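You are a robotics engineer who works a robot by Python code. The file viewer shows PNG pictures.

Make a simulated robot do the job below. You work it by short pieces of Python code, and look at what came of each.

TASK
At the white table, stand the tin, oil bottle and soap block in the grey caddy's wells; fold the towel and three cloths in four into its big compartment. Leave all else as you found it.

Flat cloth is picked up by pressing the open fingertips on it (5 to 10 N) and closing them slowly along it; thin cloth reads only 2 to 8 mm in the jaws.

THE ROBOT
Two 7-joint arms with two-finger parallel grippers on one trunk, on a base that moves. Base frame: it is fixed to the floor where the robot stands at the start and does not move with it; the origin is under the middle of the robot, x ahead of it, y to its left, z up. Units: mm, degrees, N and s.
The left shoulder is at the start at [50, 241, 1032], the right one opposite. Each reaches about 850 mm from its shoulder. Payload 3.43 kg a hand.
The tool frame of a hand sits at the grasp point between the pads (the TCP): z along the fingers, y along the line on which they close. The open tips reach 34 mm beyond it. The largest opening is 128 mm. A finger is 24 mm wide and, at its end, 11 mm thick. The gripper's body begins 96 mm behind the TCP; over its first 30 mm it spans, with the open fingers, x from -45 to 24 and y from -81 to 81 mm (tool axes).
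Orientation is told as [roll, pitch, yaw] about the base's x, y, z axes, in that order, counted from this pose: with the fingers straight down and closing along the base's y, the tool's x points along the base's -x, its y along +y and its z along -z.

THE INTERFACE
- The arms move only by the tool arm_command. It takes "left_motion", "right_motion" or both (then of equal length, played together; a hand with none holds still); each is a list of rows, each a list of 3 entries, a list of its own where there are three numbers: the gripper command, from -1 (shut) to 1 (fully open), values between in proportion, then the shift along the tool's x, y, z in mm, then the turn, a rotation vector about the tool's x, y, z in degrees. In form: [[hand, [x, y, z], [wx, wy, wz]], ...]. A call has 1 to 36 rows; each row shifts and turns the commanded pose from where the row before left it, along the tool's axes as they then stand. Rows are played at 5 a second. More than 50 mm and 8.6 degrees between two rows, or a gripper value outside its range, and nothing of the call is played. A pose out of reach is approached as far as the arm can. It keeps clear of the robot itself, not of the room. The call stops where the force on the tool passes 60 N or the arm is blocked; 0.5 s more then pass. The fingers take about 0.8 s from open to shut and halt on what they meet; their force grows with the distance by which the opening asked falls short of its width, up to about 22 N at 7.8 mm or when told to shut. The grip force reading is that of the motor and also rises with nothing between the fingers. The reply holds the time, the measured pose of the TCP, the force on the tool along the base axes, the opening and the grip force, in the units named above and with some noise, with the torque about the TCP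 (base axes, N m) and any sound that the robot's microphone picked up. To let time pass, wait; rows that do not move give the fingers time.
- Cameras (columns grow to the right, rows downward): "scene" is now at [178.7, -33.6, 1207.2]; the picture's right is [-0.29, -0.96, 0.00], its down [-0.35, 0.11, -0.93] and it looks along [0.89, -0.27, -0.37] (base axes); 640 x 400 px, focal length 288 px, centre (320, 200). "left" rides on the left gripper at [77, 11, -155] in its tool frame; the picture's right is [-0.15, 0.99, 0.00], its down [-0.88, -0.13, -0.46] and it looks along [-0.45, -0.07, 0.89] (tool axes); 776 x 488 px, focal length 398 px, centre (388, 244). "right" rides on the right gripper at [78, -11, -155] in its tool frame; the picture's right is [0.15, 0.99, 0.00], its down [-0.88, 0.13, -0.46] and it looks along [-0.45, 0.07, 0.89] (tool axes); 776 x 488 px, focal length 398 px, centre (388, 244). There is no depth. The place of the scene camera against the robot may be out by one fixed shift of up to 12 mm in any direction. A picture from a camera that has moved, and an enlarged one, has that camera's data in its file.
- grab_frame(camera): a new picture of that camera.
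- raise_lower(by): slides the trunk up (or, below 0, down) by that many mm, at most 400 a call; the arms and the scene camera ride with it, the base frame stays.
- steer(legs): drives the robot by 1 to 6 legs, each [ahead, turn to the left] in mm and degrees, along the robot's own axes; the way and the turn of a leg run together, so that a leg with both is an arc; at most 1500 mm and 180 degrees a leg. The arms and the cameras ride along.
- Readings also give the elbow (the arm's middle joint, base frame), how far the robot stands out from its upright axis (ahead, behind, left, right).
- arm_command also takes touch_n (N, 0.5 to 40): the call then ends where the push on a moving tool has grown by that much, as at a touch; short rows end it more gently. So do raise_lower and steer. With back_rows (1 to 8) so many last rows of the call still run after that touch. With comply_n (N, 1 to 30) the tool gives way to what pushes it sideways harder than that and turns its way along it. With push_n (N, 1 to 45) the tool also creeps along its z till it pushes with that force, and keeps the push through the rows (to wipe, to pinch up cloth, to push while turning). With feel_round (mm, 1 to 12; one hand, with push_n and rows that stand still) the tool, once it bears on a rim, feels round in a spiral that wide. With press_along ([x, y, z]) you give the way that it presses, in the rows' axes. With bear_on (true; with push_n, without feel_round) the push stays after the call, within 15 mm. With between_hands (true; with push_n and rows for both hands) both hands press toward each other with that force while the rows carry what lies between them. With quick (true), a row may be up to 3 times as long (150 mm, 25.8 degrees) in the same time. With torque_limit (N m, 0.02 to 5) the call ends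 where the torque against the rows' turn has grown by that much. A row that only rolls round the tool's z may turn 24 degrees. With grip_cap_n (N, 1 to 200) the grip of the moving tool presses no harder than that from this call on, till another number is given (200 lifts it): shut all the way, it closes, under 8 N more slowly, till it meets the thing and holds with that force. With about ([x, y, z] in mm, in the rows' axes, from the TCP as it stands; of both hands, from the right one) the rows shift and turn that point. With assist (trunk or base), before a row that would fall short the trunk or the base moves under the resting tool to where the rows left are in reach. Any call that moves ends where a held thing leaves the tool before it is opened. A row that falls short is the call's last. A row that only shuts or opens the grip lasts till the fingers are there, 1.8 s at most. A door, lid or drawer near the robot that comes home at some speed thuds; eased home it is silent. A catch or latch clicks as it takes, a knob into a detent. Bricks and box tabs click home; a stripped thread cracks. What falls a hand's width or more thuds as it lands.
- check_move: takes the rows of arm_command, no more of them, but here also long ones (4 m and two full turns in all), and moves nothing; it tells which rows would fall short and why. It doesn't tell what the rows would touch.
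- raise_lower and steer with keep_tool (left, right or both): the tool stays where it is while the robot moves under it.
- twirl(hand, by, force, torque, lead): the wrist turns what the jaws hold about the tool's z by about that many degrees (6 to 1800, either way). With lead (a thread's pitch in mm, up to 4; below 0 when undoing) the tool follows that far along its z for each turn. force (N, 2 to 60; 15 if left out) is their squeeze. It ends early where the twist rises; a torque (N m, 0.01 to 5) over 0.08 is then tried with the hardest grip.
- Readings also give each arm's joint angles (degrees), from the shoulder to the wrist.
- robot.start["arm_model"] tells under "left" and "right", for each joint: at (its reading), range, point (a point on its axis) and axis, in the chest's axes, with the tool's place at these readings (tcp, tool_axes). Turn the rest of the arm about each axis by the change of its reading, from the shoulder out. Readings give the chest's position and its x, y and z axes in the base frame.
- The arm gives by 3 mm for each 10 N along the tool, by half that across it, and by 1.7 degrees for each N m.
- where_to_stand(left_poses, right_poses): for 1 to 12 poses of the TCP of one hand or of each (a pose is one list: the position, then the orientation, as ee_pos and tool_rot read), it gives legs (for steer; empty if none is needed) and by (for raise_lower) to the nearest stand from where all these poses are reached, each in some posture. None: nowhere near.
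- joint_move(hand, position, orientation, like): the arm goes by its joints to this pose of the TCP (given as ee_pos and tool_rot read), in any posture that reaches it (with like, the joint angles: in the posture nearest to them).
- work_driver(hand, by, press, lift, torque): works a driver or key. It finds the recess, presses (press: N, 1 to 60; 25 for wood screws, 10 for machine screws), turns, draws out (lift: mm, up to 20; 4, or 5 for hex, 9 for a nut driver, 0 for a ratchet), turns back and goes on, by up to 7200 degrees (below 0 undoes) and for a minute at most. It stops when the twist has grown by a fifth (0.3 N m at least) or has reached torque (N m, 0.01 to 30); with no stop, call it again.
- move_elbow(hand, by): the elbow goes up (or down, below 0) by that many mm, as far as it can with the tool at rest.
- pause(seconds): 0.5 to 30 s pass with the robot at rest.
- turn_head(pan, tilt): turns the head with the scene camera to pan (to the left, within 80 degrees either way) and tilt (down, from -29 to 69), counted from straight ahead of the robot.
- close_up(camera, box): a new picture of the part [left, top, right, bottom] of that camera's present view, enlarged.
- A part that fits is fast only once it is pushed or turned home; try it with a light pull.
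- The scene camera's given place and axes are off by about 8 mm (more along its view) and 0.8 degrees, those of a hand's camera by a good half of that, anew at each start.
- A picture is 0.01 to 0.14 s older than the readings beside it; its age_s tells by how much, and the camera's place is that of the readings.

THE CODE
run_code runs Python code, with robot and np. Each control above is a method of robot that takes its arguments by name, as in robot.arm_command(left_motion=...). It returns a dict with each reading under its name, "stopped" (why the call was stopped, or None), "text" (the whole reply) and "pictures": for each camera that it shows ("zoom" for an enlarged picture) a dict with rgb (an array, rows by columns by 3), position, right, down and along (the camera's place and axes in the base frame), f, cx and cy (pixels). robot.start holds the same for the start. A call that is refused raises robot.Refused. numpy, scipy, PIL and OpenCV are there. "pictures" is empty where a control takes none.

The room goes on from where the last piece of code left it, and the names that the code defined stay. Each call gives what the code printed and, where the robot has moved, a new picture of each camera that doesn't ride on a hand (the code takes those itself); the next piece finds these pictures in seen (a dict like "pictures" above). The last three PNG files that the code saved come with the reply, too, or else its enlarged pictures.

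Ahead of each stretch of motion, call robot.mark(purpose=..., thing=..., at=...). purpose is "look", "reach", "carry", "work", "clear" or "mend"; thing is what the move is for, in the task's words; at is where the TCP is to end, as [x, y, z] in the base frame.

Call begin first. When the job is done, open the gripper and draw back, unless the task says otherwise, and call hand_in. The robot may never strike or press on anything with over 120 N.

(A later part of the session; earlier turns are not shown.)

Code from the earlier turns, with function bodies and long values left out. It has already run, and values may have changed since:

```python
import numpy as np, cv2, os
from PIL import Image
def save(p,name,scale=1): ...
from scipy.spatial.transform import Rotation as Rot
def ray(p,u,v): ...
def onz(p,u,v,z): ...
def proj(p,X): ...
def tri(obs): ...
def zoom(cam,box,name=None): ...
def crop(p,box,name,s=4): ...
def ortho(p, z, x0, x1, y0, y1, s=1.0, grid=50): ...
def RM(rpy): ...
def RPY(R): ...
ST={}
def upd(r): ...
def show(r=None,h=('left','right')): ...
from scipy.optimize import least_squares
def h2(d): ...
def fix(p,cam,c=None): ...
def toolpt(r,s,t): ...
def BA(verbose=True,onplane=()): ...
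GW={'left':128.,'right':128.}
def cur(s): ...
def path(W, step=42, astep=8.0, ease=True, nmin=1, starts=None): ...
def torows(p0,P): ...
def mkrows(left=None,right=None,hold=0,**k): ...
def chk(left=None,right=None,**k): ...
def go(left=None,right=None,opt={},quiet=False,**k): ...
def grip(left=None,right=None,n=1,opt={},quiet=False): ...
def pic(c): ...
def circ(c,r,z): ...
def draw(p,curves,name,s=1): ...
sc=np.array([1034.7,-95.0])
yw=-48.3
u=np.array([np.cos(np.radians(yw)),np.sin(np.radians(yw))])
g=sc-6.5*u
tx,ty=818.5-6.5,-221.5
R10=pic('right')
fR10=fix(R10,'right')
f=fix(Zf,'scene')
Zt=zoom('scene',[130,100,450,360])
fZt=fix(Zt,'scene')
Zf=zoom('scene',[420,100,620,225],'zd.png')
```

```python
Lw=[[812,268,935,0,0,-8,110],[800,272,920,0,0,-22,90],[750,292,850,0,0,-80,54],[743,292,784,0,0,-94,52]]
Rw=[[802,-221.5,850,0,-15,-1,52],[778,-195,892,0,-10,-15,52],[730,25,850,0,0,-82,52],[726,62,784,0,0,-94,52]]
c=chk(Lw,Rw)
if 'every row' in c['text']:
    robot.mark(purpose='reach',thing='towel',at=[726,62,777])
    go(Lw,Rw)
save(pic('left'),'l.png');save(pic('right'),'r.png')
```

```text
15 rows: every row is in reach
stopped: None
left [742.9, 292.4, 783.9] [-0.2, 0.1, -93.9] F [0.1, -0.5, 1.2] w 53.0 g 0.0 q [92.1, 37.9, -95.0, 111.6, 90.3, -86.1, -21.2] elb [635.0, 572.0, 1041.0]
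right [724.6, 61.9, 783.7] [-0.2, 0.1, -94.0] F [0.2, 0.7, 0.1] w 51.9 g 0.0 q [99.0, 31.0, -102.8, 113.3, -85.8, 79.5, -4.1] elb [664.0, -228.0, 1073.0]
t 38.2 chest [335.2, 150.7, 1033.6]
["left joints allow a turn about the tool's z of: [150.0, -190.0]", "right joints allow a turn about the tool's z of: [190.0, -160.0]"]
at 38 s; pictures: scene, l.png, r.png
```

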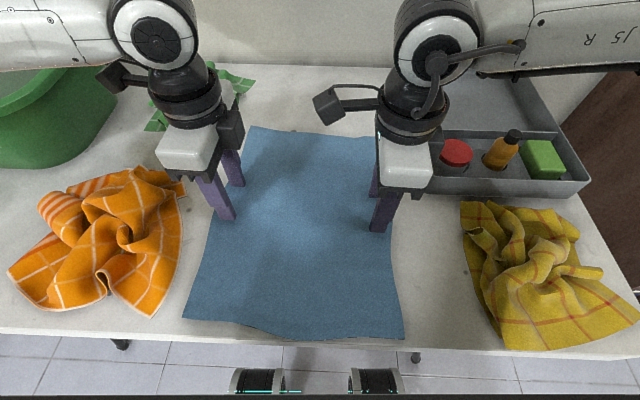

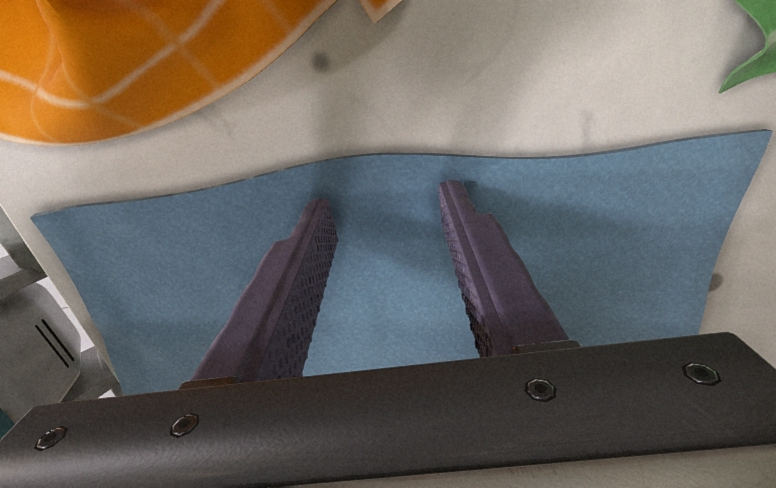

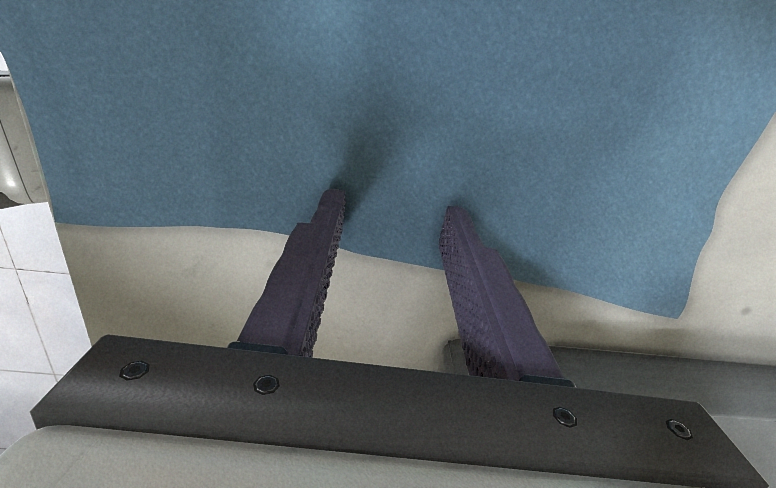

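```python
def pinch(hands,w0=None,down=6,push=7,dw=6,wait=4):
    a={}
    n=int(np.ceil(max(GW[s] for s in hands)/dw))
    for s in hands:
        w=GW[s];g=w/64-1
        rows=[[g,[0,0,down/2],[0,0,0]]]*2+[[g,[0,0,0],[0,0,0]]]*wait
        rows+=[[float(max(0,w*(1-(i+1)/n))/64-1),[0,0,0],[0,0,0]] for i in range(n)]+[[-1,[0,0,0],[0,0,0]]]*2
        a[s+'_motion']=rows;GW[s]=0
    r=robot.arm_command(**a,push_n=push);show(r,hands)
    print([l for l in r['text'].split('\n') if not any(l.startswith(x) for x in('clock','left_','right_','trunk','robot x','stands','chest','head'))])
    return r
robot.mark(purpose='work',thing='towel',at=[726,62,776])
pinch(['left','right'],down=7)
save(pic('left'),'l.png');save(pic('right'),'r.png')
Zt=zoom('scene',[150,120,430,295],'zd.png')
```

```text
stopped: None
left [743.1, 292.0, 777.6] [0.2, -0.3, -94.0] F [-0.1, -0.5, 7.2] w 8.2 g 6.4 q [91.1, 38.2, -95.1, 111.7, 89.1, -85.2, -21.4] elb [635.0, 573.0, 1037.0]
right [725.1, 62.6, 778.1] [0.3, 0.3, -93.9] F [-2.4, 1.1, 6.8] w 9.0 g 9.8 q [98.3, 31.0, -103.0, 113.5, -87.2, 78.9, -3.8] elb [665.0, -228.0, 1069.0]
t 48.5 chest [334.5, 150.8, 1033.6]
["left joints allow a turn about the tool's z of: [150.0, -190.0]", "right joints allow a turn about the tool's z of: [180.0, -160.0]"]
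at 49 s; pictures: scene, l.png, r.png, zd.png
```

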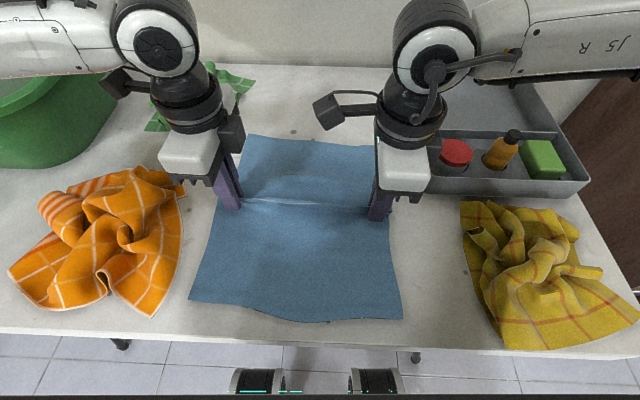

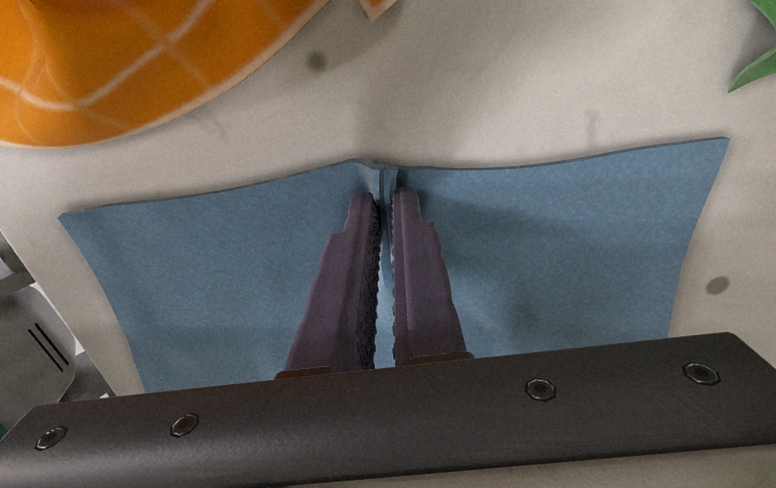

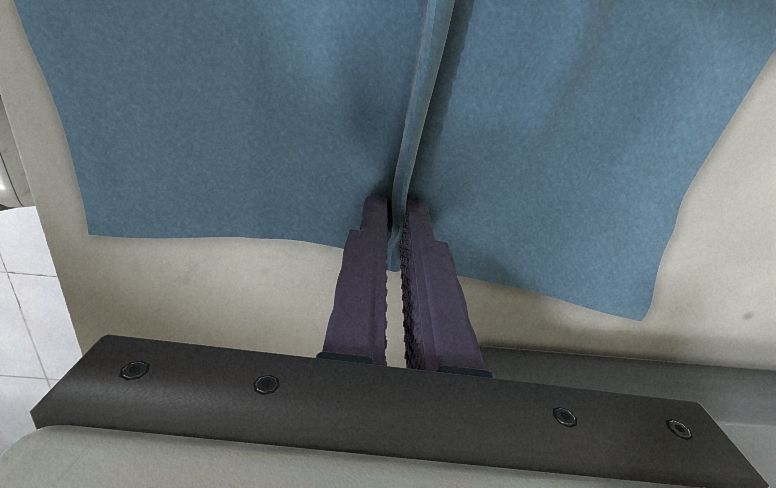

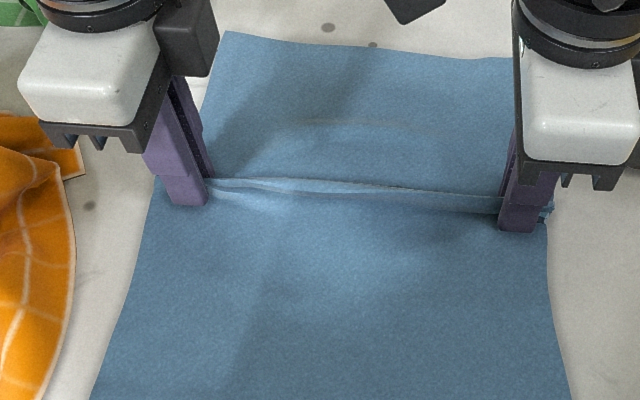

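```python
def pair(c,yaw,d,z,rl=(0,0,-90),rr=(0,0,-90),w=0):
    # c: centre, yaw: turn of the pair, d: distance
    v=np.array([-np.sin(np.radians(yaw)),np.cos(np.radians(yaw))])*d/2
    return [c[0]+v[0],c[1]+v[1],z,rl[0],rl[1],rl[2]+yaw,w],[c[0]-v[0],c[1]-v[1],z,rr[0],rr[1],rr[2]+yaw,w]
def go2(P,**k): return go([p[0] for p in P],[p[1] for p in P],**k)
def chk2(P,**k): return chk([p[0] for p in P],[p[1] for p in P],**k)
P=[pair((734,177),-4.3,231,830),pair((715,175),-3,231,905),pair((690,172),0,231,952)]
c=chk2(P+[pair((820,172),0,231,790)])
robot.mark(purpose='work',thing='towel',at=[690,57,952])
go2(P,step=28)
save(pic('left'),'l.png');save(pic('right'),'r.png')
```

```text
11 rows: every row is in reach
stopped: None
left [689.3, 286.8, 949.0] [0.1, 0.6, -90.0] F [1.5, 0.3, 0.4] w 7.8 g 5.7 q [109.5, 37.6, -81.9, 115.3, 112.7, -101.5, -9.9] elb [621.0, 570.0, 1120.0]
right [690.0, 56.7, 949.2] [-0.1, -0.4, -90.2] F [-0.3, -0.3, -0.1] w 7.8 g 7.2 q [115.2, 32.5, -88.2, 113.2, -64.3, 95.9, -6.6] elb [638.0, -235.0, 1148.0]
t 50.5 chest [335.2, 150.7, 1031.7]
["left joints allow a turn about the tool's z of: [160.0, -220.0]", "right joints allow a turn about the tool's z of: [220.0, -170.0]"]
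at 52 s; pictures: scene, l.png, r.png
```

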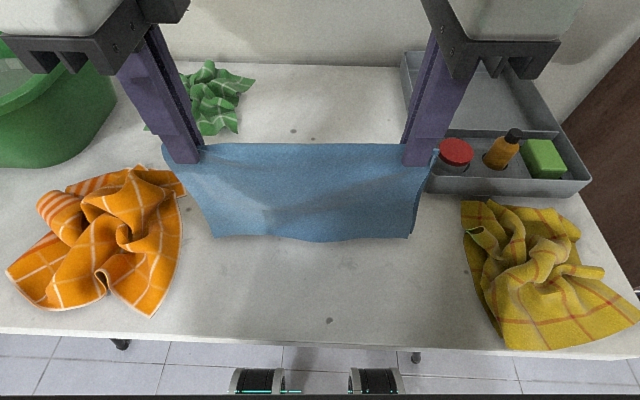

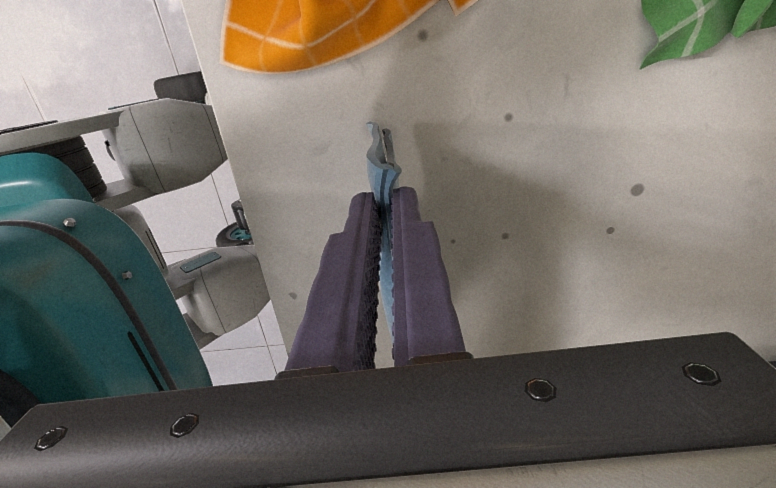

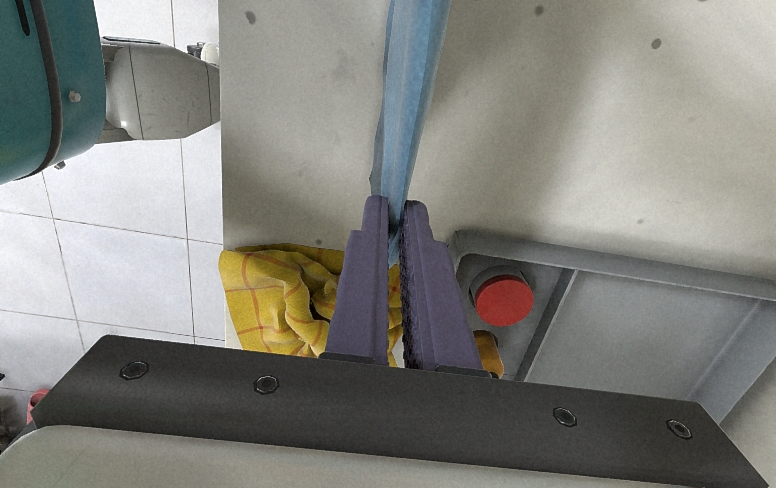

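```python
def pr(x,z,roll=0,y=172,d=231,w=0,yaw=0): return pair((x,y),yaw,d,z,(roll,0,-90),(roll,0,-90),w)
P=[pr(700,932),pr(752,892,-6),pr(822,834,-15),pr(864,786,-20)]
c=chk2(P)
if 'every' in c['text']:
    robot.mark(purpose='work',thing='towel',at=[864,57,786])
    go2(P,step=22)
    robot.mark(purpose='clear',thing='towel',at=[870,57,850])
    grip(28,28)
save(pic('left'),'l.png');save(pic('right'),'r.png')
```

```text
7 rows: every row is in reach
stopped: None
left [863.1, 286.9, 785.1] [-20.3, -0.2, -90.0] F [0.8, -1.3, 0.8] w 7.4 g 5.8 q [88.5, 12.0, -92.8, 47.7, 102.9, -103.3, -54.2] elb [688.0, 442.0, 1023.0]
right [863.4, 57.0, 785.0] [-20.3, 0.2, -90.0] F [0.3, 1.1, 1.4] w 7.4 g 7.6 q [90.6, 9.1, -98.1, 46.9, -71.3, 100.4, -51.1] elb [699.0, -114.0, 1032.0]
t 55.0 chest [335.2, 150.9, 1031.9]
["left joints allow a turn about the tool's z of: [110.0, -230.0]", "right joints allow a turn about the tool's z of: [230.0, -120.0]"]
stopped: None
left [863.0, 286.9, 785.4] [-20.3, -0.2, -90.0] F [1.0, -0.9, 0.3] w 27.7 g 0.0 q [88.6, 12.1, -92.7, 48.0, 102.9, -103.3, -54.0] elb [688.0, 443.0, 1023.0]
right [863.6, 56.8, 785.0] [-20.2, 0.2, -90.0] F [0.6, 0.5, 1.0] w 27.7 g 0.0 q [90.7, 9.2, -98.1, 47.1, -71.3, 100.3, -51.0] elb [699.0, -114.0, 1033.0]
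t 55.8 chest [335.3, 150.8, 1031.8]
at 56 s; pictures: scene, l.png, r.png
```

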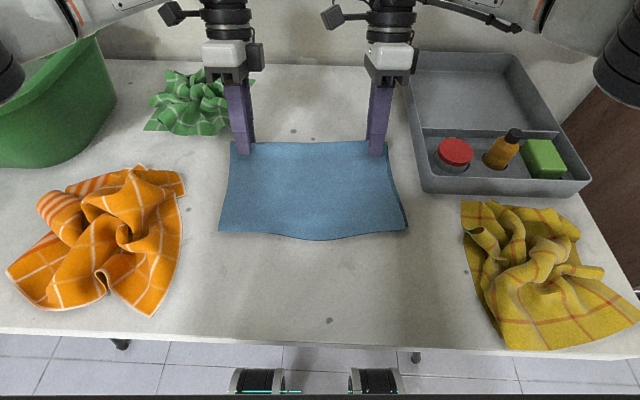

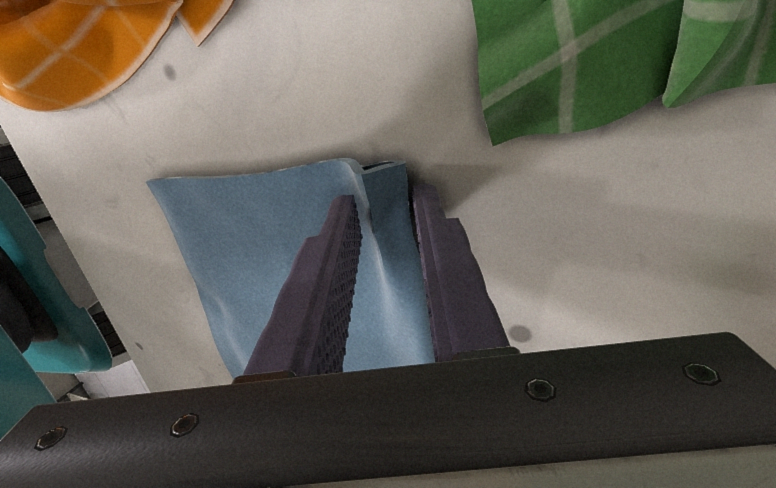

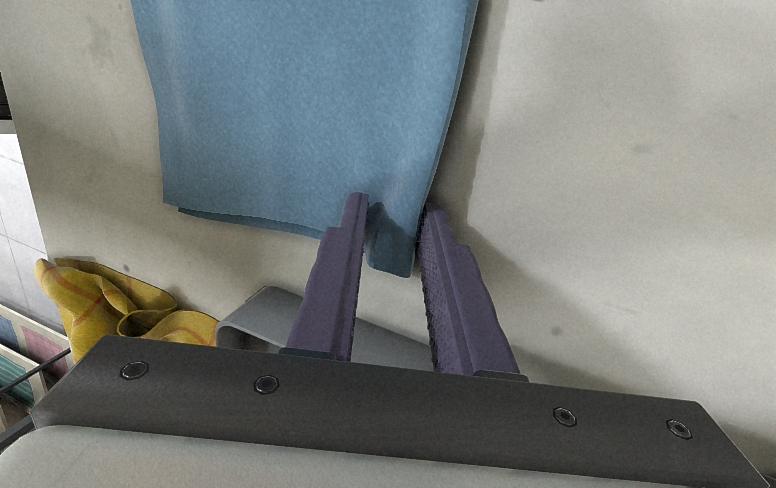

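```python
Zt=zoom('scene',[190,110,440,266])
Image.fromarray(ortho(fix(Zt,'scene'),748,640,920,-20,380,2,50)).save('o.png')
# own arm model
AM=robot.start['arm_model']
def fk(s,q):
    m=AM[s];T=np.eye(4);pts=[]
    for i in range(7):
        a=np.array(m['axis'][i],float);a/=np.linalg.norm(a);p=np.array(m['point'][i],float)
        pts.append(T[:3,:3]@p+T[:3,3])
        R=Rot.from_rotvec(a*np.radians(q[i]-m['at'][i])).as_matrix()
        M=np.eye(4);M[:3,:3]=R;M[:3,3]=p-R@p;T=T@M
    return T[:3,:3]@np.array(m['tcp'])+T[:3,3],T[:3,:3]@np.array(m['tool_axes']).T,pts
def ik(s,pose,q0,base=None):
    if base is None:
        c=np.array(ST['chest position']);A=np.array(ST['chest axes']).T
    else:
        c=np.array([base[0],base[1],base[3] if len(base)>3 else 1032.]);A=Rot.from_euler('z',base[2],degrees=True).as_matrix()
    p=A.T@(np.array(pose[:3])-c);R=A.T@RM(pose[3:6]);rg=np.array(AM[s]['range'])
    def res(q):
        a,b,pts=fk(s,q)
        return np.r_[a-p,200*Rot.from_matrix(R.T@b).as_rotvec(),0.004*(q-q0),0.01*(pts[3][2]-50)]
    o=least_squares(res,np.clip(q0,rg[:,0]+2.1,rg[:,1]-2.1),bounds=(rg[:,0]+2,rg[:,1]-2))
    return o.x,np.linalg.norm(o.fun[:6])
def ikpath(s,poses,q0=None,base=None,pr_=True):
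    q=np.array(ST[s+'_joint angles'] if q0 is None else q0,float)
    for p in poses:
        q,e=ik(s,p,q,base)
        if pr_: print(s,np.round(p[:6]),'err %.1f'%e,q.round(0))
    return q
def TR(yaw,tilt=0,swing=0):
    # tilt: about the closing axis (fingers point away from the camera side if >0); swing: about the ridge (horizontal tool-x) axis
    R=Rot.from_euler('z',yaw,degrees=True).as_matrix()@Rot.from_euler('x',swing,degrees=True).as_matrix()@Rot.from_euler('y',-tilt,degrees=True).as_matrix()
    e=Rot.from_matrix(R).as_euler('xyz',degrees=True);e[2]+=360*np.round((yaw-e[2])/360);return e
def tip(t,e,w=0): return list(np.array(t,float)-34*RM(e)[:,2])+list(e)+[w]
def duo(c,h,d,ang,tilt=10,swing=0,w=0):
    # both cameras outward; ang: direction from right to left hand (deg); h: tip height; swing>0: fingers point to the right of that direction
    v=np.array([np.cos(np.radians(ang)),np.sin(np.radians(ang))])*d/2
    return tip([c[0]+v[0],c[1]+v[1],h],TR(ang-180,tilt,swing),w),tip([c[0]-v[0],c[1]-v[1],h],TR(ang-360,tilt,-swing),w)
P=[duo((778,172),748,133,180),duo((778,172),890,133,180),duo((800,120),900,133,135,swing=15),duo((850,50),920,133,90,swing=30)]
print(P[-1],RM(P[-1][0][3:6])[:,2],RM(P[-1][1][3:6])[:,2])
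ql=ikpath('left',[p[0] for p in P]);qr=ikpath('right',[p[1] for p in P])
P2=[duo((950,-50),930,133,90,swing=40),duo((1075,-147),900,133,90,swing=45),duo((1010,-147),820,133,90,swing=38),duo((945,-147),760,133,90,swing=30)]
ikpath('left',[p[0] for p in P2],ql,(375,145,-15));ikpath('right',[p[1] for p in P2],qr,(375,145,-15))
```

```text
([np.float64(833.2582681987925), np.float64(122.40403804067563), np.float64(948.9975300863831), np.float64(30.381255142470472), np.float64(-8.64916510528757), np.float64(-95.03836877329748), 0], [np.float64(833.2582681987925), np.float64(-22.40403804067564), np.float64(948.9975300863831), np.float64(-30.38125514247049), np.float64(-8.64916510528757), np.float64(-264.9616312267025), 0]) [ 0.49 -0.17 -0.85] [ 0.49  0.17 -0.85]
left [706. 172. 781.   0. -10.   0.] err 0.0 [ 100.   16. -103.  115.   84.  -78.   99.]
left [706. 172. 923.   0. -10.   0.] err 0.0 [  99.   16.  -75.  111.   94. -104.   94.]
left [743. 165. 932.  15. -10. -48.] err 0.0 [  98.   12.  -75.  106.   85. -108.   45.]
left [833. 122. 949.  30.  -9. -95.] err 0.0 [ 99.  14. -78. 100.  72. -89.  -9.]
right [ 850.  172.  781.    0.  -10. -180.] err 0.0 [ 101.   -4. -117.   52.  -56.   82.   49.]
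right [ 850.  172.  923.    0.  -10. -180.] err 0.0 [100.  -4. -81.  45. -81. 109.  53.]
right [ 845.   63.  932.  -15.  -10. -222.] err 0.0 [100.  34. -82.  88. -75.  87. 101.]
right [ 833.  -22.  949.  -30.   -9. -265.] err 0.0 [104.  54. -83. 118. -97.  81. 154.]
left [928.  22. 956.  40.  -8. -96.] err 0.0 [ 99.  17. -82.  97.  60. -91.  -1.]
left [1051.  -75.  924.   45.   -7.  -97.] err 0.0 [ 99.  -5. -96.  51.  61. -67. -16.]
left [989. -75. 846.  38.  -8. -96.] err 0.0 [ 100.   -3. -107.   64.   68.  -65.   -2.]
left [928. -75. 789.  30.  -9. -95.] err 0.0 [ 101.   -4. -113.   72.   75.  -62.    6.]
right [ 928. -122.  956.  -40.   -8. -264.] err 0.0 [101.  41. -87.  97. -99.  63. 131.]
right [1051. -219.  924.  -45.   -7. -263.] err 0.0 [100.  30. -99.  58. -79.  45.  98.]
right [ 989. -219.  846.  -38.   -8. -264.] err 0.0 [ 103.   38. -112.   74.  -78.   40.  106.]
right [ 928. -219.  789.  -30.   -9. -265.] err 0.0 [ 104.   42. -120.   84.  -79.   40.  111.]
at 56 s; pictures: o.png
```

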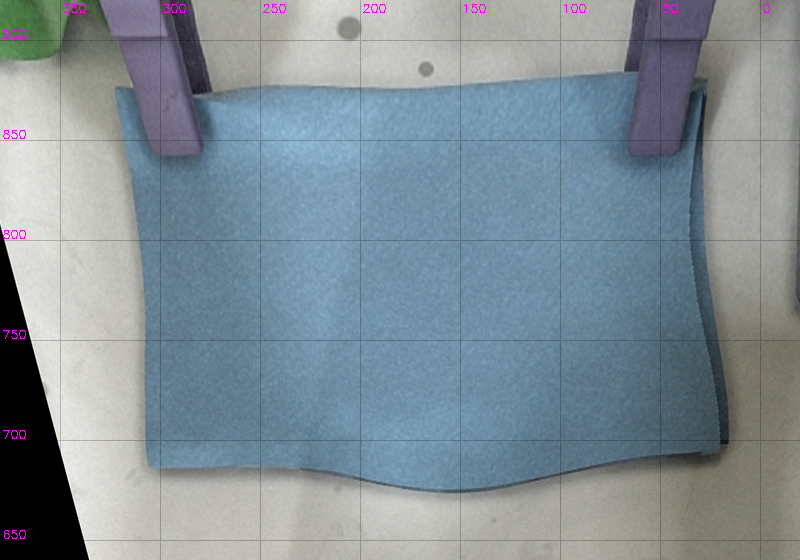

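```python
def fl(p): return [float(v) for v in p]
a=duo((772,167),775,136,180,w=64);b=duo((772,167),756,136,180,w=64)
Lw=[[872,287,815,-18,0,-88,32],[800,265,845,-8,-4,-55,48],[715,195,835,0,-9,-10,62],a[0],b[0]]
Rw=[[872,57,815,-18,0,-92,32],[868,75,845,-8,-4,-125,48],[856,145,835,0,-9,-170,62],a[1],b[1]]
c=chk(Lw,Rw)
if 'every row' in c['text']:
    robot.mark(purpose='reach',thing='towel',at=fl(b[1][:3]))
    go(Lw,Rw)
save(pic('left'),'l.png');save(pic('right'),'r.png')
```

```text
14 rows: every row is in reach
stopped: None
left [698.1, 166.8, 788.1] [0.2, -10.0, 0.1] F [2.2, -0.4, 1.3] w 63.6 g 0.0 q [98.7, 15.4, -100.0, 116.0, 84.2, -81.3, 100.4] elb [682.0, 461.0, 1074.0]
right [845.1, 167.4, 788.6] [0.2, -10.0, -179.8] F [-0.5, -0.9, 0.5] w 62.8 g 0.1 q [96.3, -0.6, -105.0, 54.8, -68.1, 87.6, 53.5] elb [697.0, -62.0, 1060.0]
t 59.1 chest [335.2, 150.8, 1031.4]
["left joints allow a turn about the tool's z of: [270.0, -70.0]", "right joints allow a turn about the tool's z of: [120.0, -220.0]"]
at 59 s; pictures: scene, l.png, r.png
```

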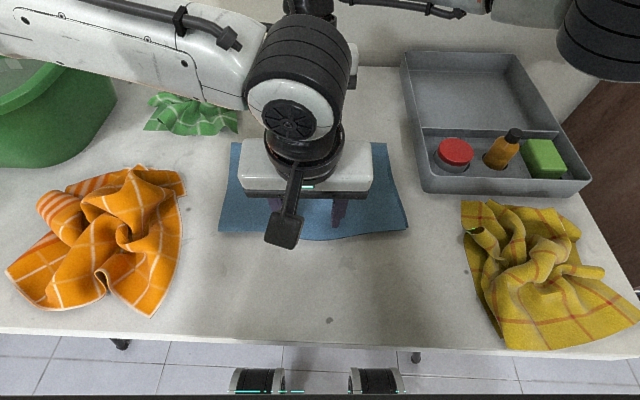

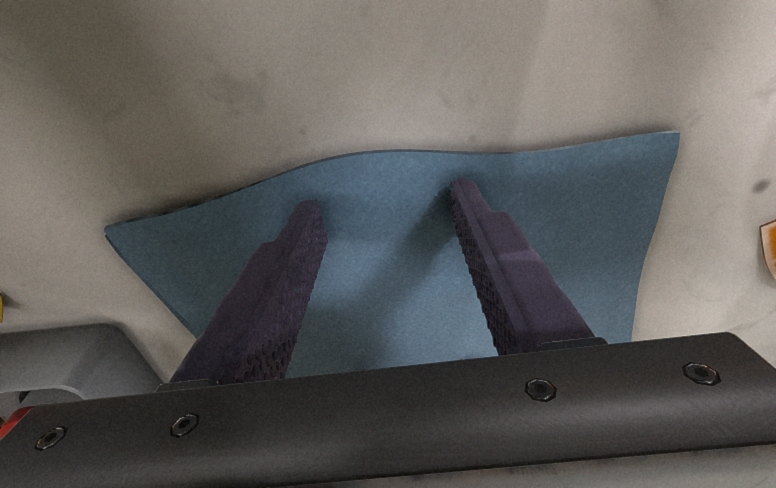

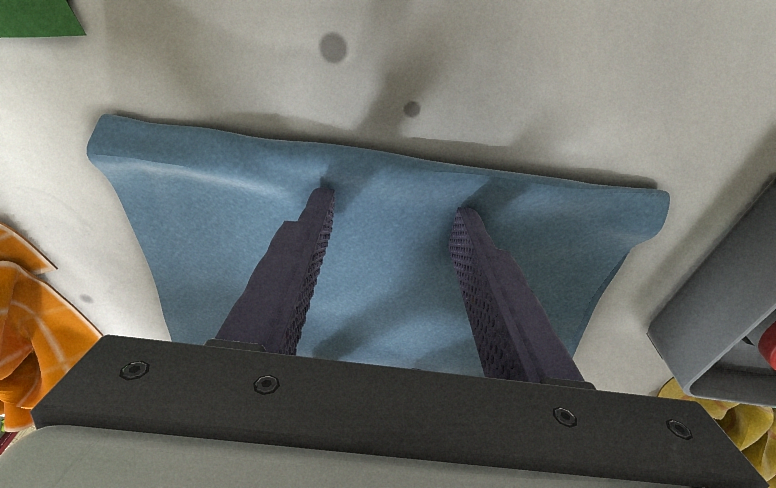

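```python
robot.mark(purpose='work',thing='towel',at=[845,167,782])
pinch(['left','right'],down=6,dw=8,wait=3)
save(pic('left'),'l.png');save(pic('right'),'r.png')
Zt=zoom('scene',[190,110,440,266],'zd.png')
```

```text
stopped: None
left [700.7, 166.1, 778.9] [0.0, -10.3, -0.1] F [0.5, -0.1, 8.3] w 9.4 g 22.1 q [97.5, 15.3, -100.8, 115.6, 82.5, -80.6, 100.1] elb [682.0, 461.0, 1067.0]
right [843.8, 167.7, 781.4] [0.1, -9.8, -179.7] F [-0.9, 0.2, 6.5] w 9.8 g 21.8 q [95.6, -0.4, -105.2, 55.3, -68.6, 86.7, 53.6] elb [698.0, -63.0, 1057.0]
t 63.3 chest [334.5, 150.7, 1031.4]
["left joints allow a turn about the tool's z of: [270.0, -70.0]", "right joints allow a turn about the tool's z of: [120.0, -220.0]"]
at 63 s; pictures: scene, l.png, r.png, zd.png
```

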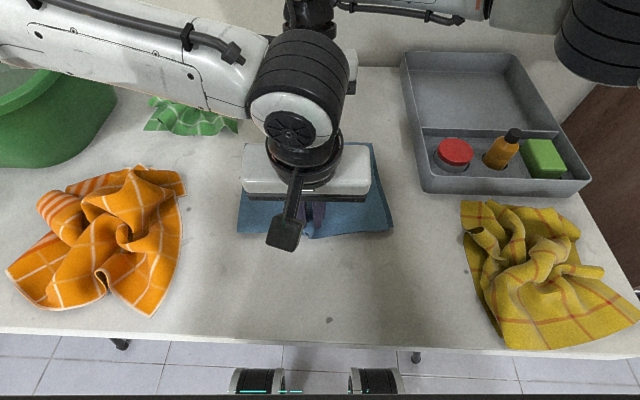

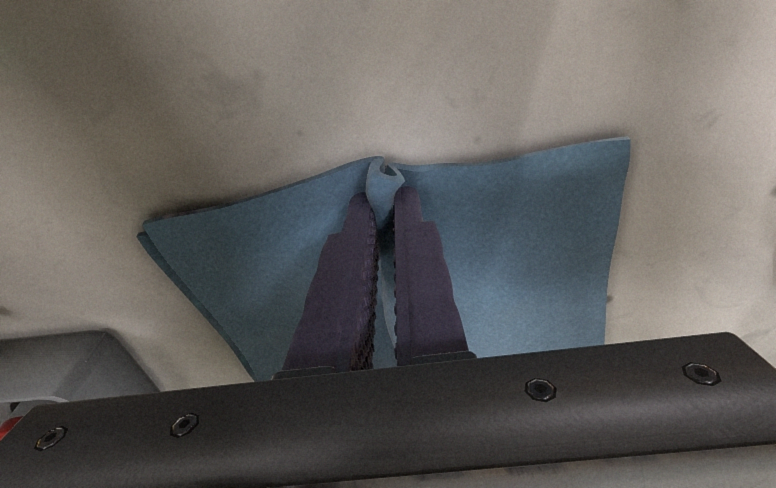

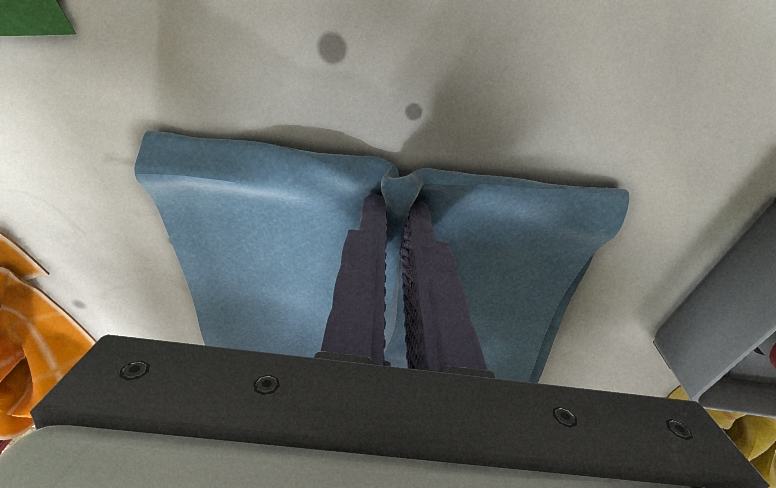

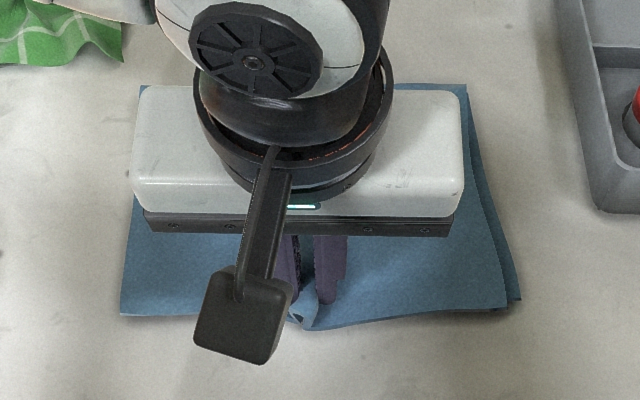

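```python
D=131
P=[duo((772,167),800,D,180),duo((778,162),875,D,172,swing=4),duo((820,125),915,D,138,swing=18),duo((885,70),925,D,104,swing=30)]
c=chk2(P)
if 'every row' in c['text']:
    robot.mark(purpose='carry',thing='towel',at=[930,-219,790])
    go2(P,step=30,astep=7)
save(pic('left'),'l.png');save(pic('right'),'r.png')
Zt=zoom('scene',[240,30,500,192],'zd.png')
```

```text
14 rows: every row is in reach
stopped: None
left [852.7, 135.9, 950.1] [30.4, -8.4, -80.8] F [-0.4, 0.7, -0.3] w 8.2 g 20.2 q [110.1, 11.7, -91.2, 94.6, 79.0, -84.5, 4.7] elb [670.0, 440.0, 1138.0]
right [886.1, -3.2, 950.1] [-30.1, -8.7, 108.9] F [0.2, -0.6, -0.2] w 9.0 g 21.1 q [118.4, 47.4, -105.2, 102.6, -82.0, 62.9, 130.0] elb [592.0, -302.0, 1134.0]
t 67.0 chest [335.3, 150.9, 1032.7]
["left joints allow a turn about the tool's z of: [170.0, -170.0]", "right joints allow a turn about the tool's z of: [40.0, -300.0]"]
at 68 s; pictures: scene, l.png, r.png, zd.png
```

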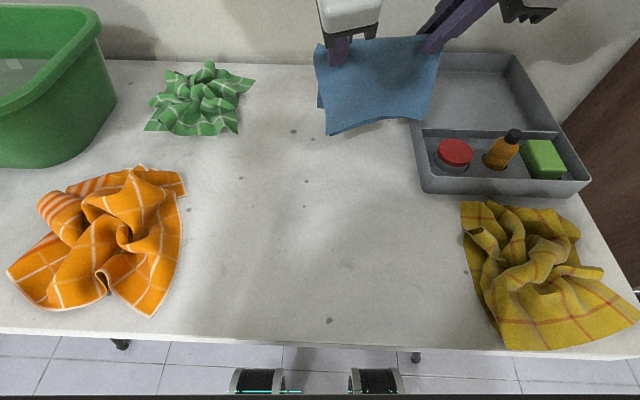

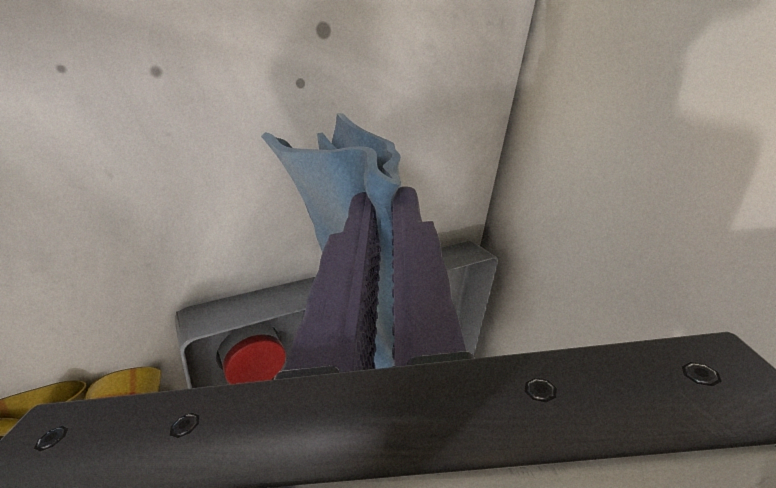

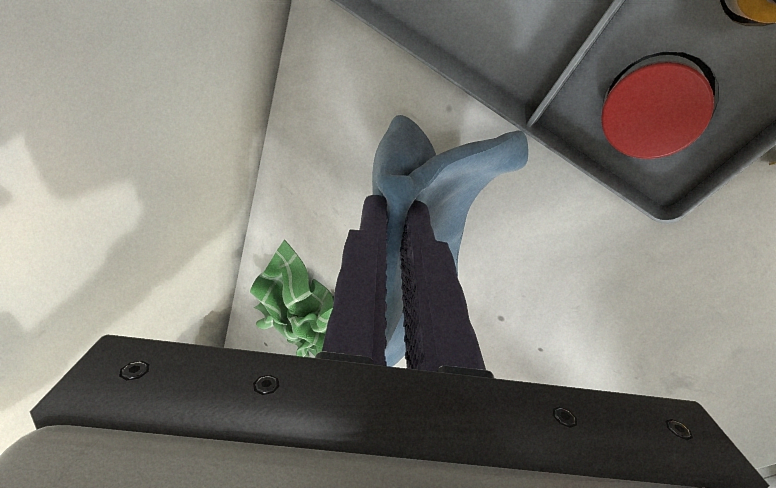

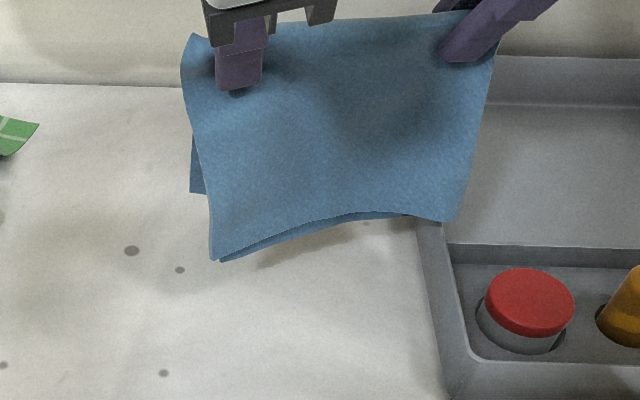

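```python
def path(W,step=42,astep=8.0,ease=True,nmin=1,starts=None,_p=path):
    st={}
    for s in W:
        c=np.array((starts or {}).get(s,cur(s)),float);c[5]+=360*np.round((W[s][0][5]-c[5])/360);st[s]=c
    return _p(W,step,astep,ease,nmin,st)
fL=fix(pic('left'),'left');fR=fix(pic('right'),'right');fz=fix(Zt,'scene')
print(tri([(fL,263,136),(fz,213,261)]),tri([(fR,526,150),(fz,452,222)]),tri([(fL,338,114),(fz,190,193)]))
Y1=fix(zoom('scene',[440,190,640,355],'y.png'),'scene')
O1=fix(zoom('scene',[0,155,200,325],'o.png'),'scene')
G1=fix(zoom('scene',[135,55,265,140],'g.png'),'scene')
```

```text
(array([843.2 , 142.33, 798.69]), [0.6, 0.6]) (array([868.69, -18.97, 813.26]), [0.5, 0.5]) (array([890.16, 158.63, 817.31]), [0.8, 0.8])
at 68 s; pictures: y.png, o.png, g.png
```

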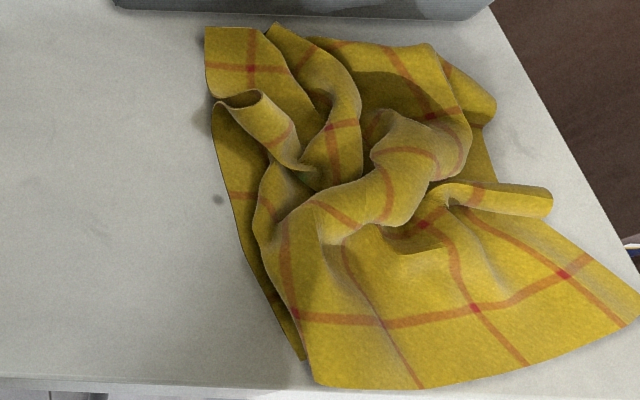

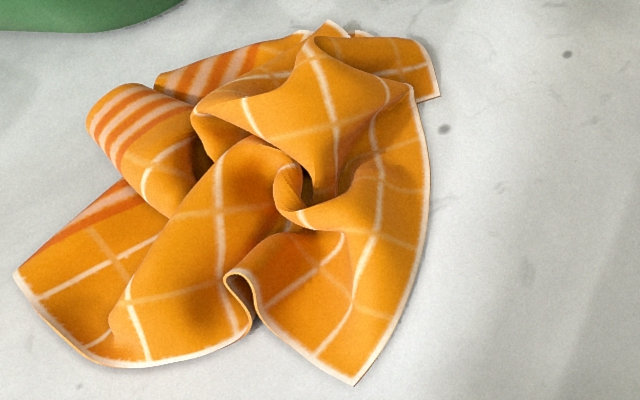

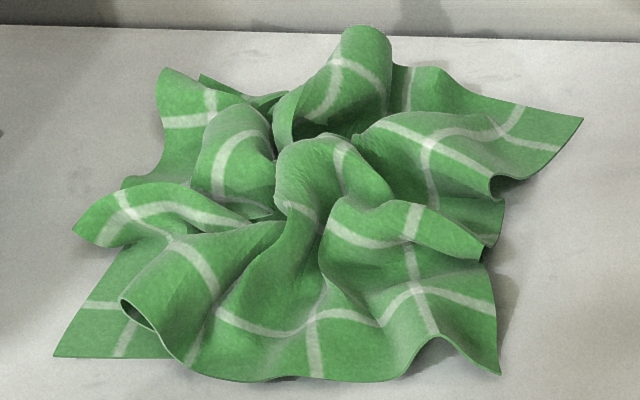

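```python
robot.mark(purpose='carry',thing='towel',at=[930,-219,790])
go2([duo((912,62),942,D,104,swing=32)],quiet=True)
r=robot.steer(legs=[[42,-14]]);show(r);print(r['robot x, y, heading'])
P=[duo((1000,-140),938,D,89,swing=38),duo((1075,-146),905,D,89,swing=42),duo((1078,-146),880,D,89,swing=42)]
c=chk2(P+[duo((1020,-146),830,D,89,swing=35),duo((950,-146),765,D,89,swing=25)])
```

```text
["left joints allow a turn about the tool's z of: [170.0, -190.0]", "right joints allow a turn about the tool's z of: [50.0, -290.0]"]
stopped: None
left [897.6, -7.0, 970.4] [32.1, -8.7, -95.4] F [1.0, 0.8, -0.1] w 7.4 g 19.0 q [110.7, 9.2, -90.4, 87.8, 78.6, -84.0, -0.1] elb [768.0, 334.0, 1142.0]
right [897.5, -149.5, 970.5] [-32.5, -8.4, 95.5] F [-0.2, 0.8, 0.5] w 9.0 g 20.2 q [118.1, 46.5, -103.6, 97.0, -81.1, 63.0, 125.2] elb [522.0, -351.0, 1136.0]
t 70.3 chest [377.0, 146.6, 1032.7]
[375.0, 142.4, -12.9]
11 rows: every row is in reach
at 71 s; pictures: scene
```

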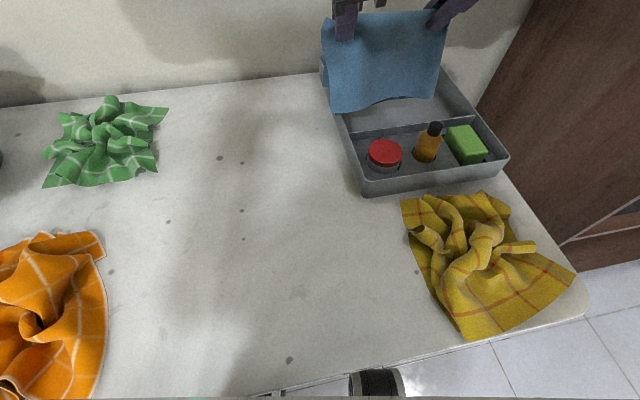

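```python
Y2=fix(zoom('scene',[390,175,600,350]),'scene');G2=fix(zoom('scene',[35,85,185,195]),'scene')
CY=-153
P=[duo((1005,CY+8),938,D,89,swing=38),duo((1068,CY),905,D,89,swing=40),duo((1070,CY),868,D,89,swing=40)]
go2(P,step=30)
save(pic('left'),'l.png');save(pic('right'),'r.png')
Zt=zoom('scene',[300,20,520,158],'zd.png')
```

```text
stopped: None
left [1050.3, -81.2, 893.3] [40.2, -7.6, -97.3] F [0.2, -1.1, -0.7] w 7.4 g 18.8 q [96.9, -12.1, -96.5, 38.7, 68.1, -64.0, -23.5] elb [751.0, 221.0, 1066.0]
right [1047.1, -224.0, 893.8] [-40.5, -7.6, 95.3] F [-0.3, -2.4, 0.6] w 9.0 g 20.6 q [98.9, 32.7, -99.9, 58.7, -79.5, 48.6, 99.3] elb [600.0, -307.0, 1071.0]
t 73.0 chest [377.1, 146.7, 1032.4]
["left joints allow a turn about the tool's z of: [150.0, -200.0]", "right joints allow a turn about the tool's z of: [90.0, -270.0]"]
at 75 s; pictures: scene, l.png, r.png, zd.png
```

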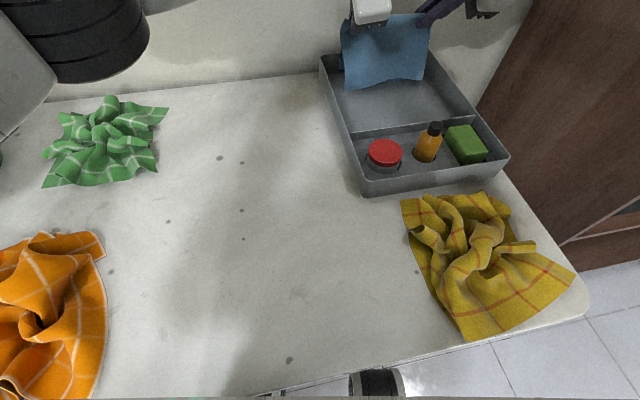

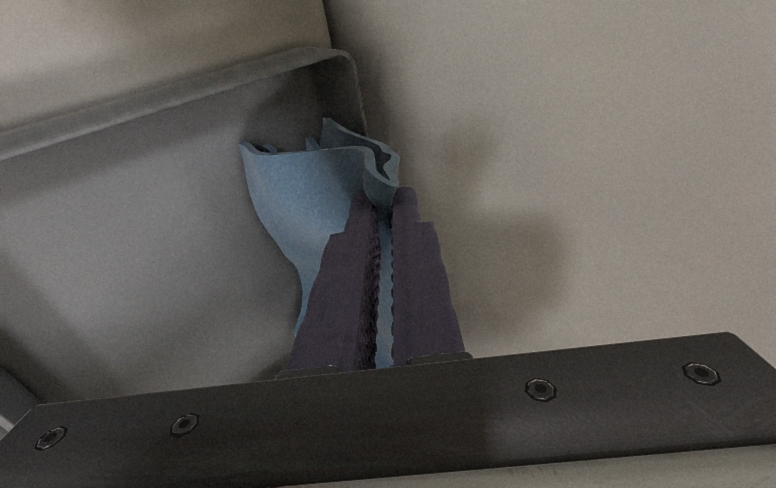

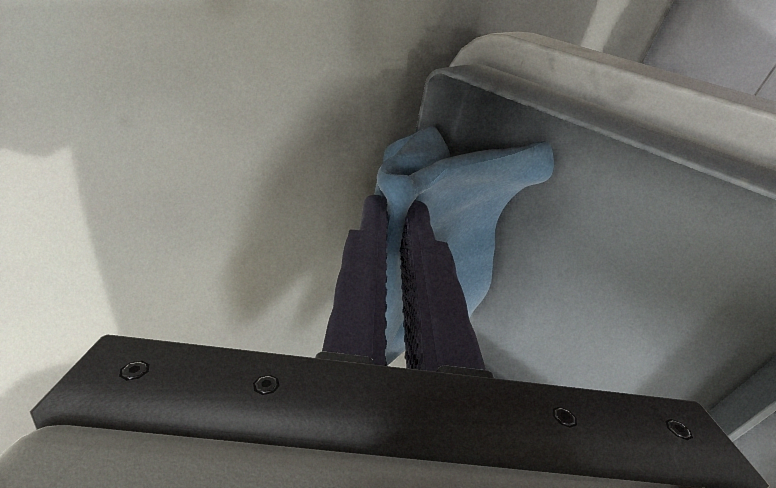

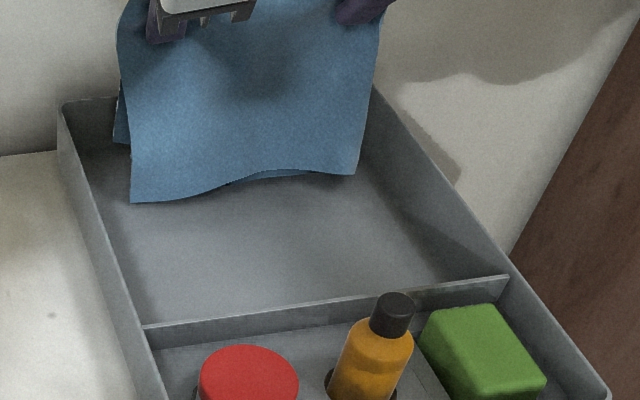

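```python
P=[duo((1045,CY),857,D,89,swing=39),duo((1005,CY),835,D,89,swing=36),duo((972,CY),803,D,89,swing=32)]
go2(P,step=20)
save(pic('left'),'l.png');save(pic('right'),'r.png')
Zt=zoom('scene',[300,20,520,158],'zd.png')
```

```text
stopped: None
left [954.3, -81.7, 830.9] [32.9, -8.5, -96.4] F [1.3, -0.5, -0.4] w 7.4 g 18.9 q [95.2, -5.4, -99.2, 64.1, 67.2, -69.5, -4.7] elb [767.0, 254.0, 1058.0]
right [953.2, -224.6, 831.3] [-32.4, -8.5, 94.7] F [0.5, -1.0, 1.0] w 9.0 g 20.2 q [100.3, 45.9, -106.8, 82.0, -84.3, 48.5, 110.4] elb [546.0, -355.0, 1068.0]
t 76.7 chest [377.2, 146.6, 1033.2]
["left joints allow a turn about the tool's z of: [170.0, -200.0]", "right joints allow a turn about the tool's z of: [60.0, -280.0]"]
at 77 s; pictures: scene, l.png, r.png, zd.png
```

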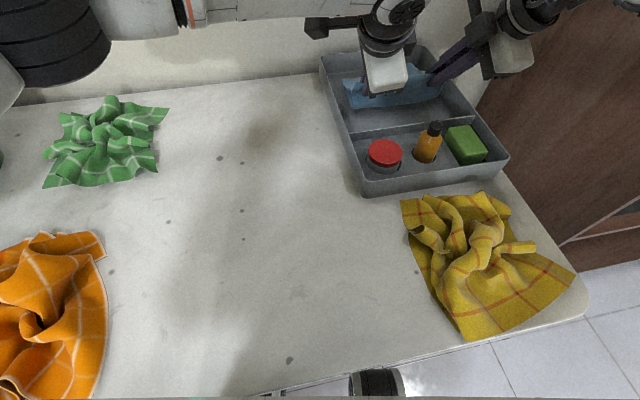

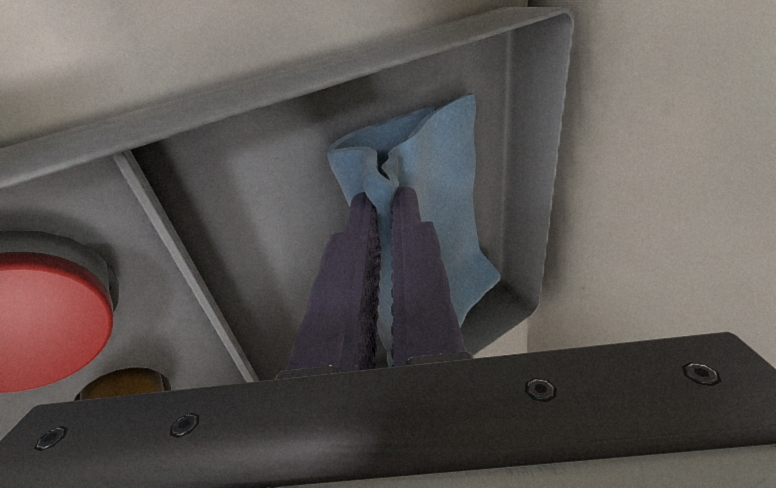

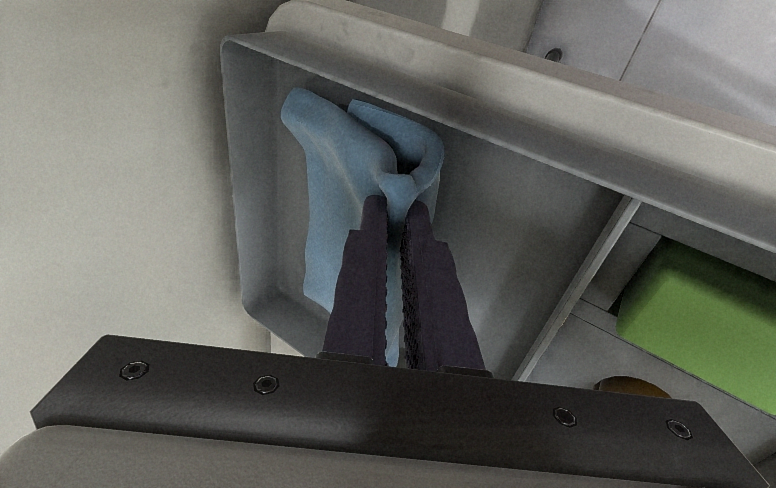

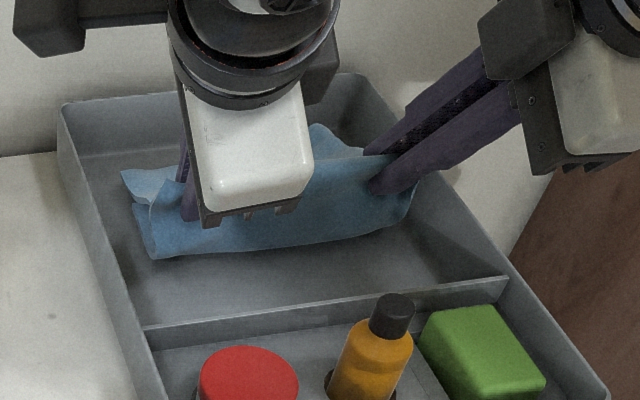

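```python
P=[duo((945,CY),785,D,89,swing=25),duo((922,CY),763,D,89,swing=17)]
c=chk2(P)
go2(P,step=18)
save(pic('left'),'l.png');save(pic('right'),'r.png')
Zt=zoom('scene',[300,20,520,158],'zd.png')
```

```text
3 rows: every row is in reach
stopped: None
left [913.8, -81.0, 795.6] [17.1, -9.7, -94.1] F [0.8, -1.6, 0.7] w 7.4 g 18.9 q [90.3, -5.9, -93.8, 59.4, 77.7, -73.4, -11.9] elb [767.0, 251.0, 1034.0]
right [911.3, -223.9, 795.7] [-17.2, -9.4, 91.5] F [0.8, 0.8, 1.4] w 9.0 g 20.3 q [99.2, 43.3, -107.7, 78.3, -77.5, 61.0, 108.9] elb [558.0, -346.0, 1065.0]
t 78.4 chest [377.1, 146.8, 1033.2]
["left joints allow a turn about the tool's z of: [160.0, -190.0]", "right joints allow a turn about the tool's z of: [60.0, -280.0]"]
at 78 s; pictures: scene, l.png, r.png, zd.png
```

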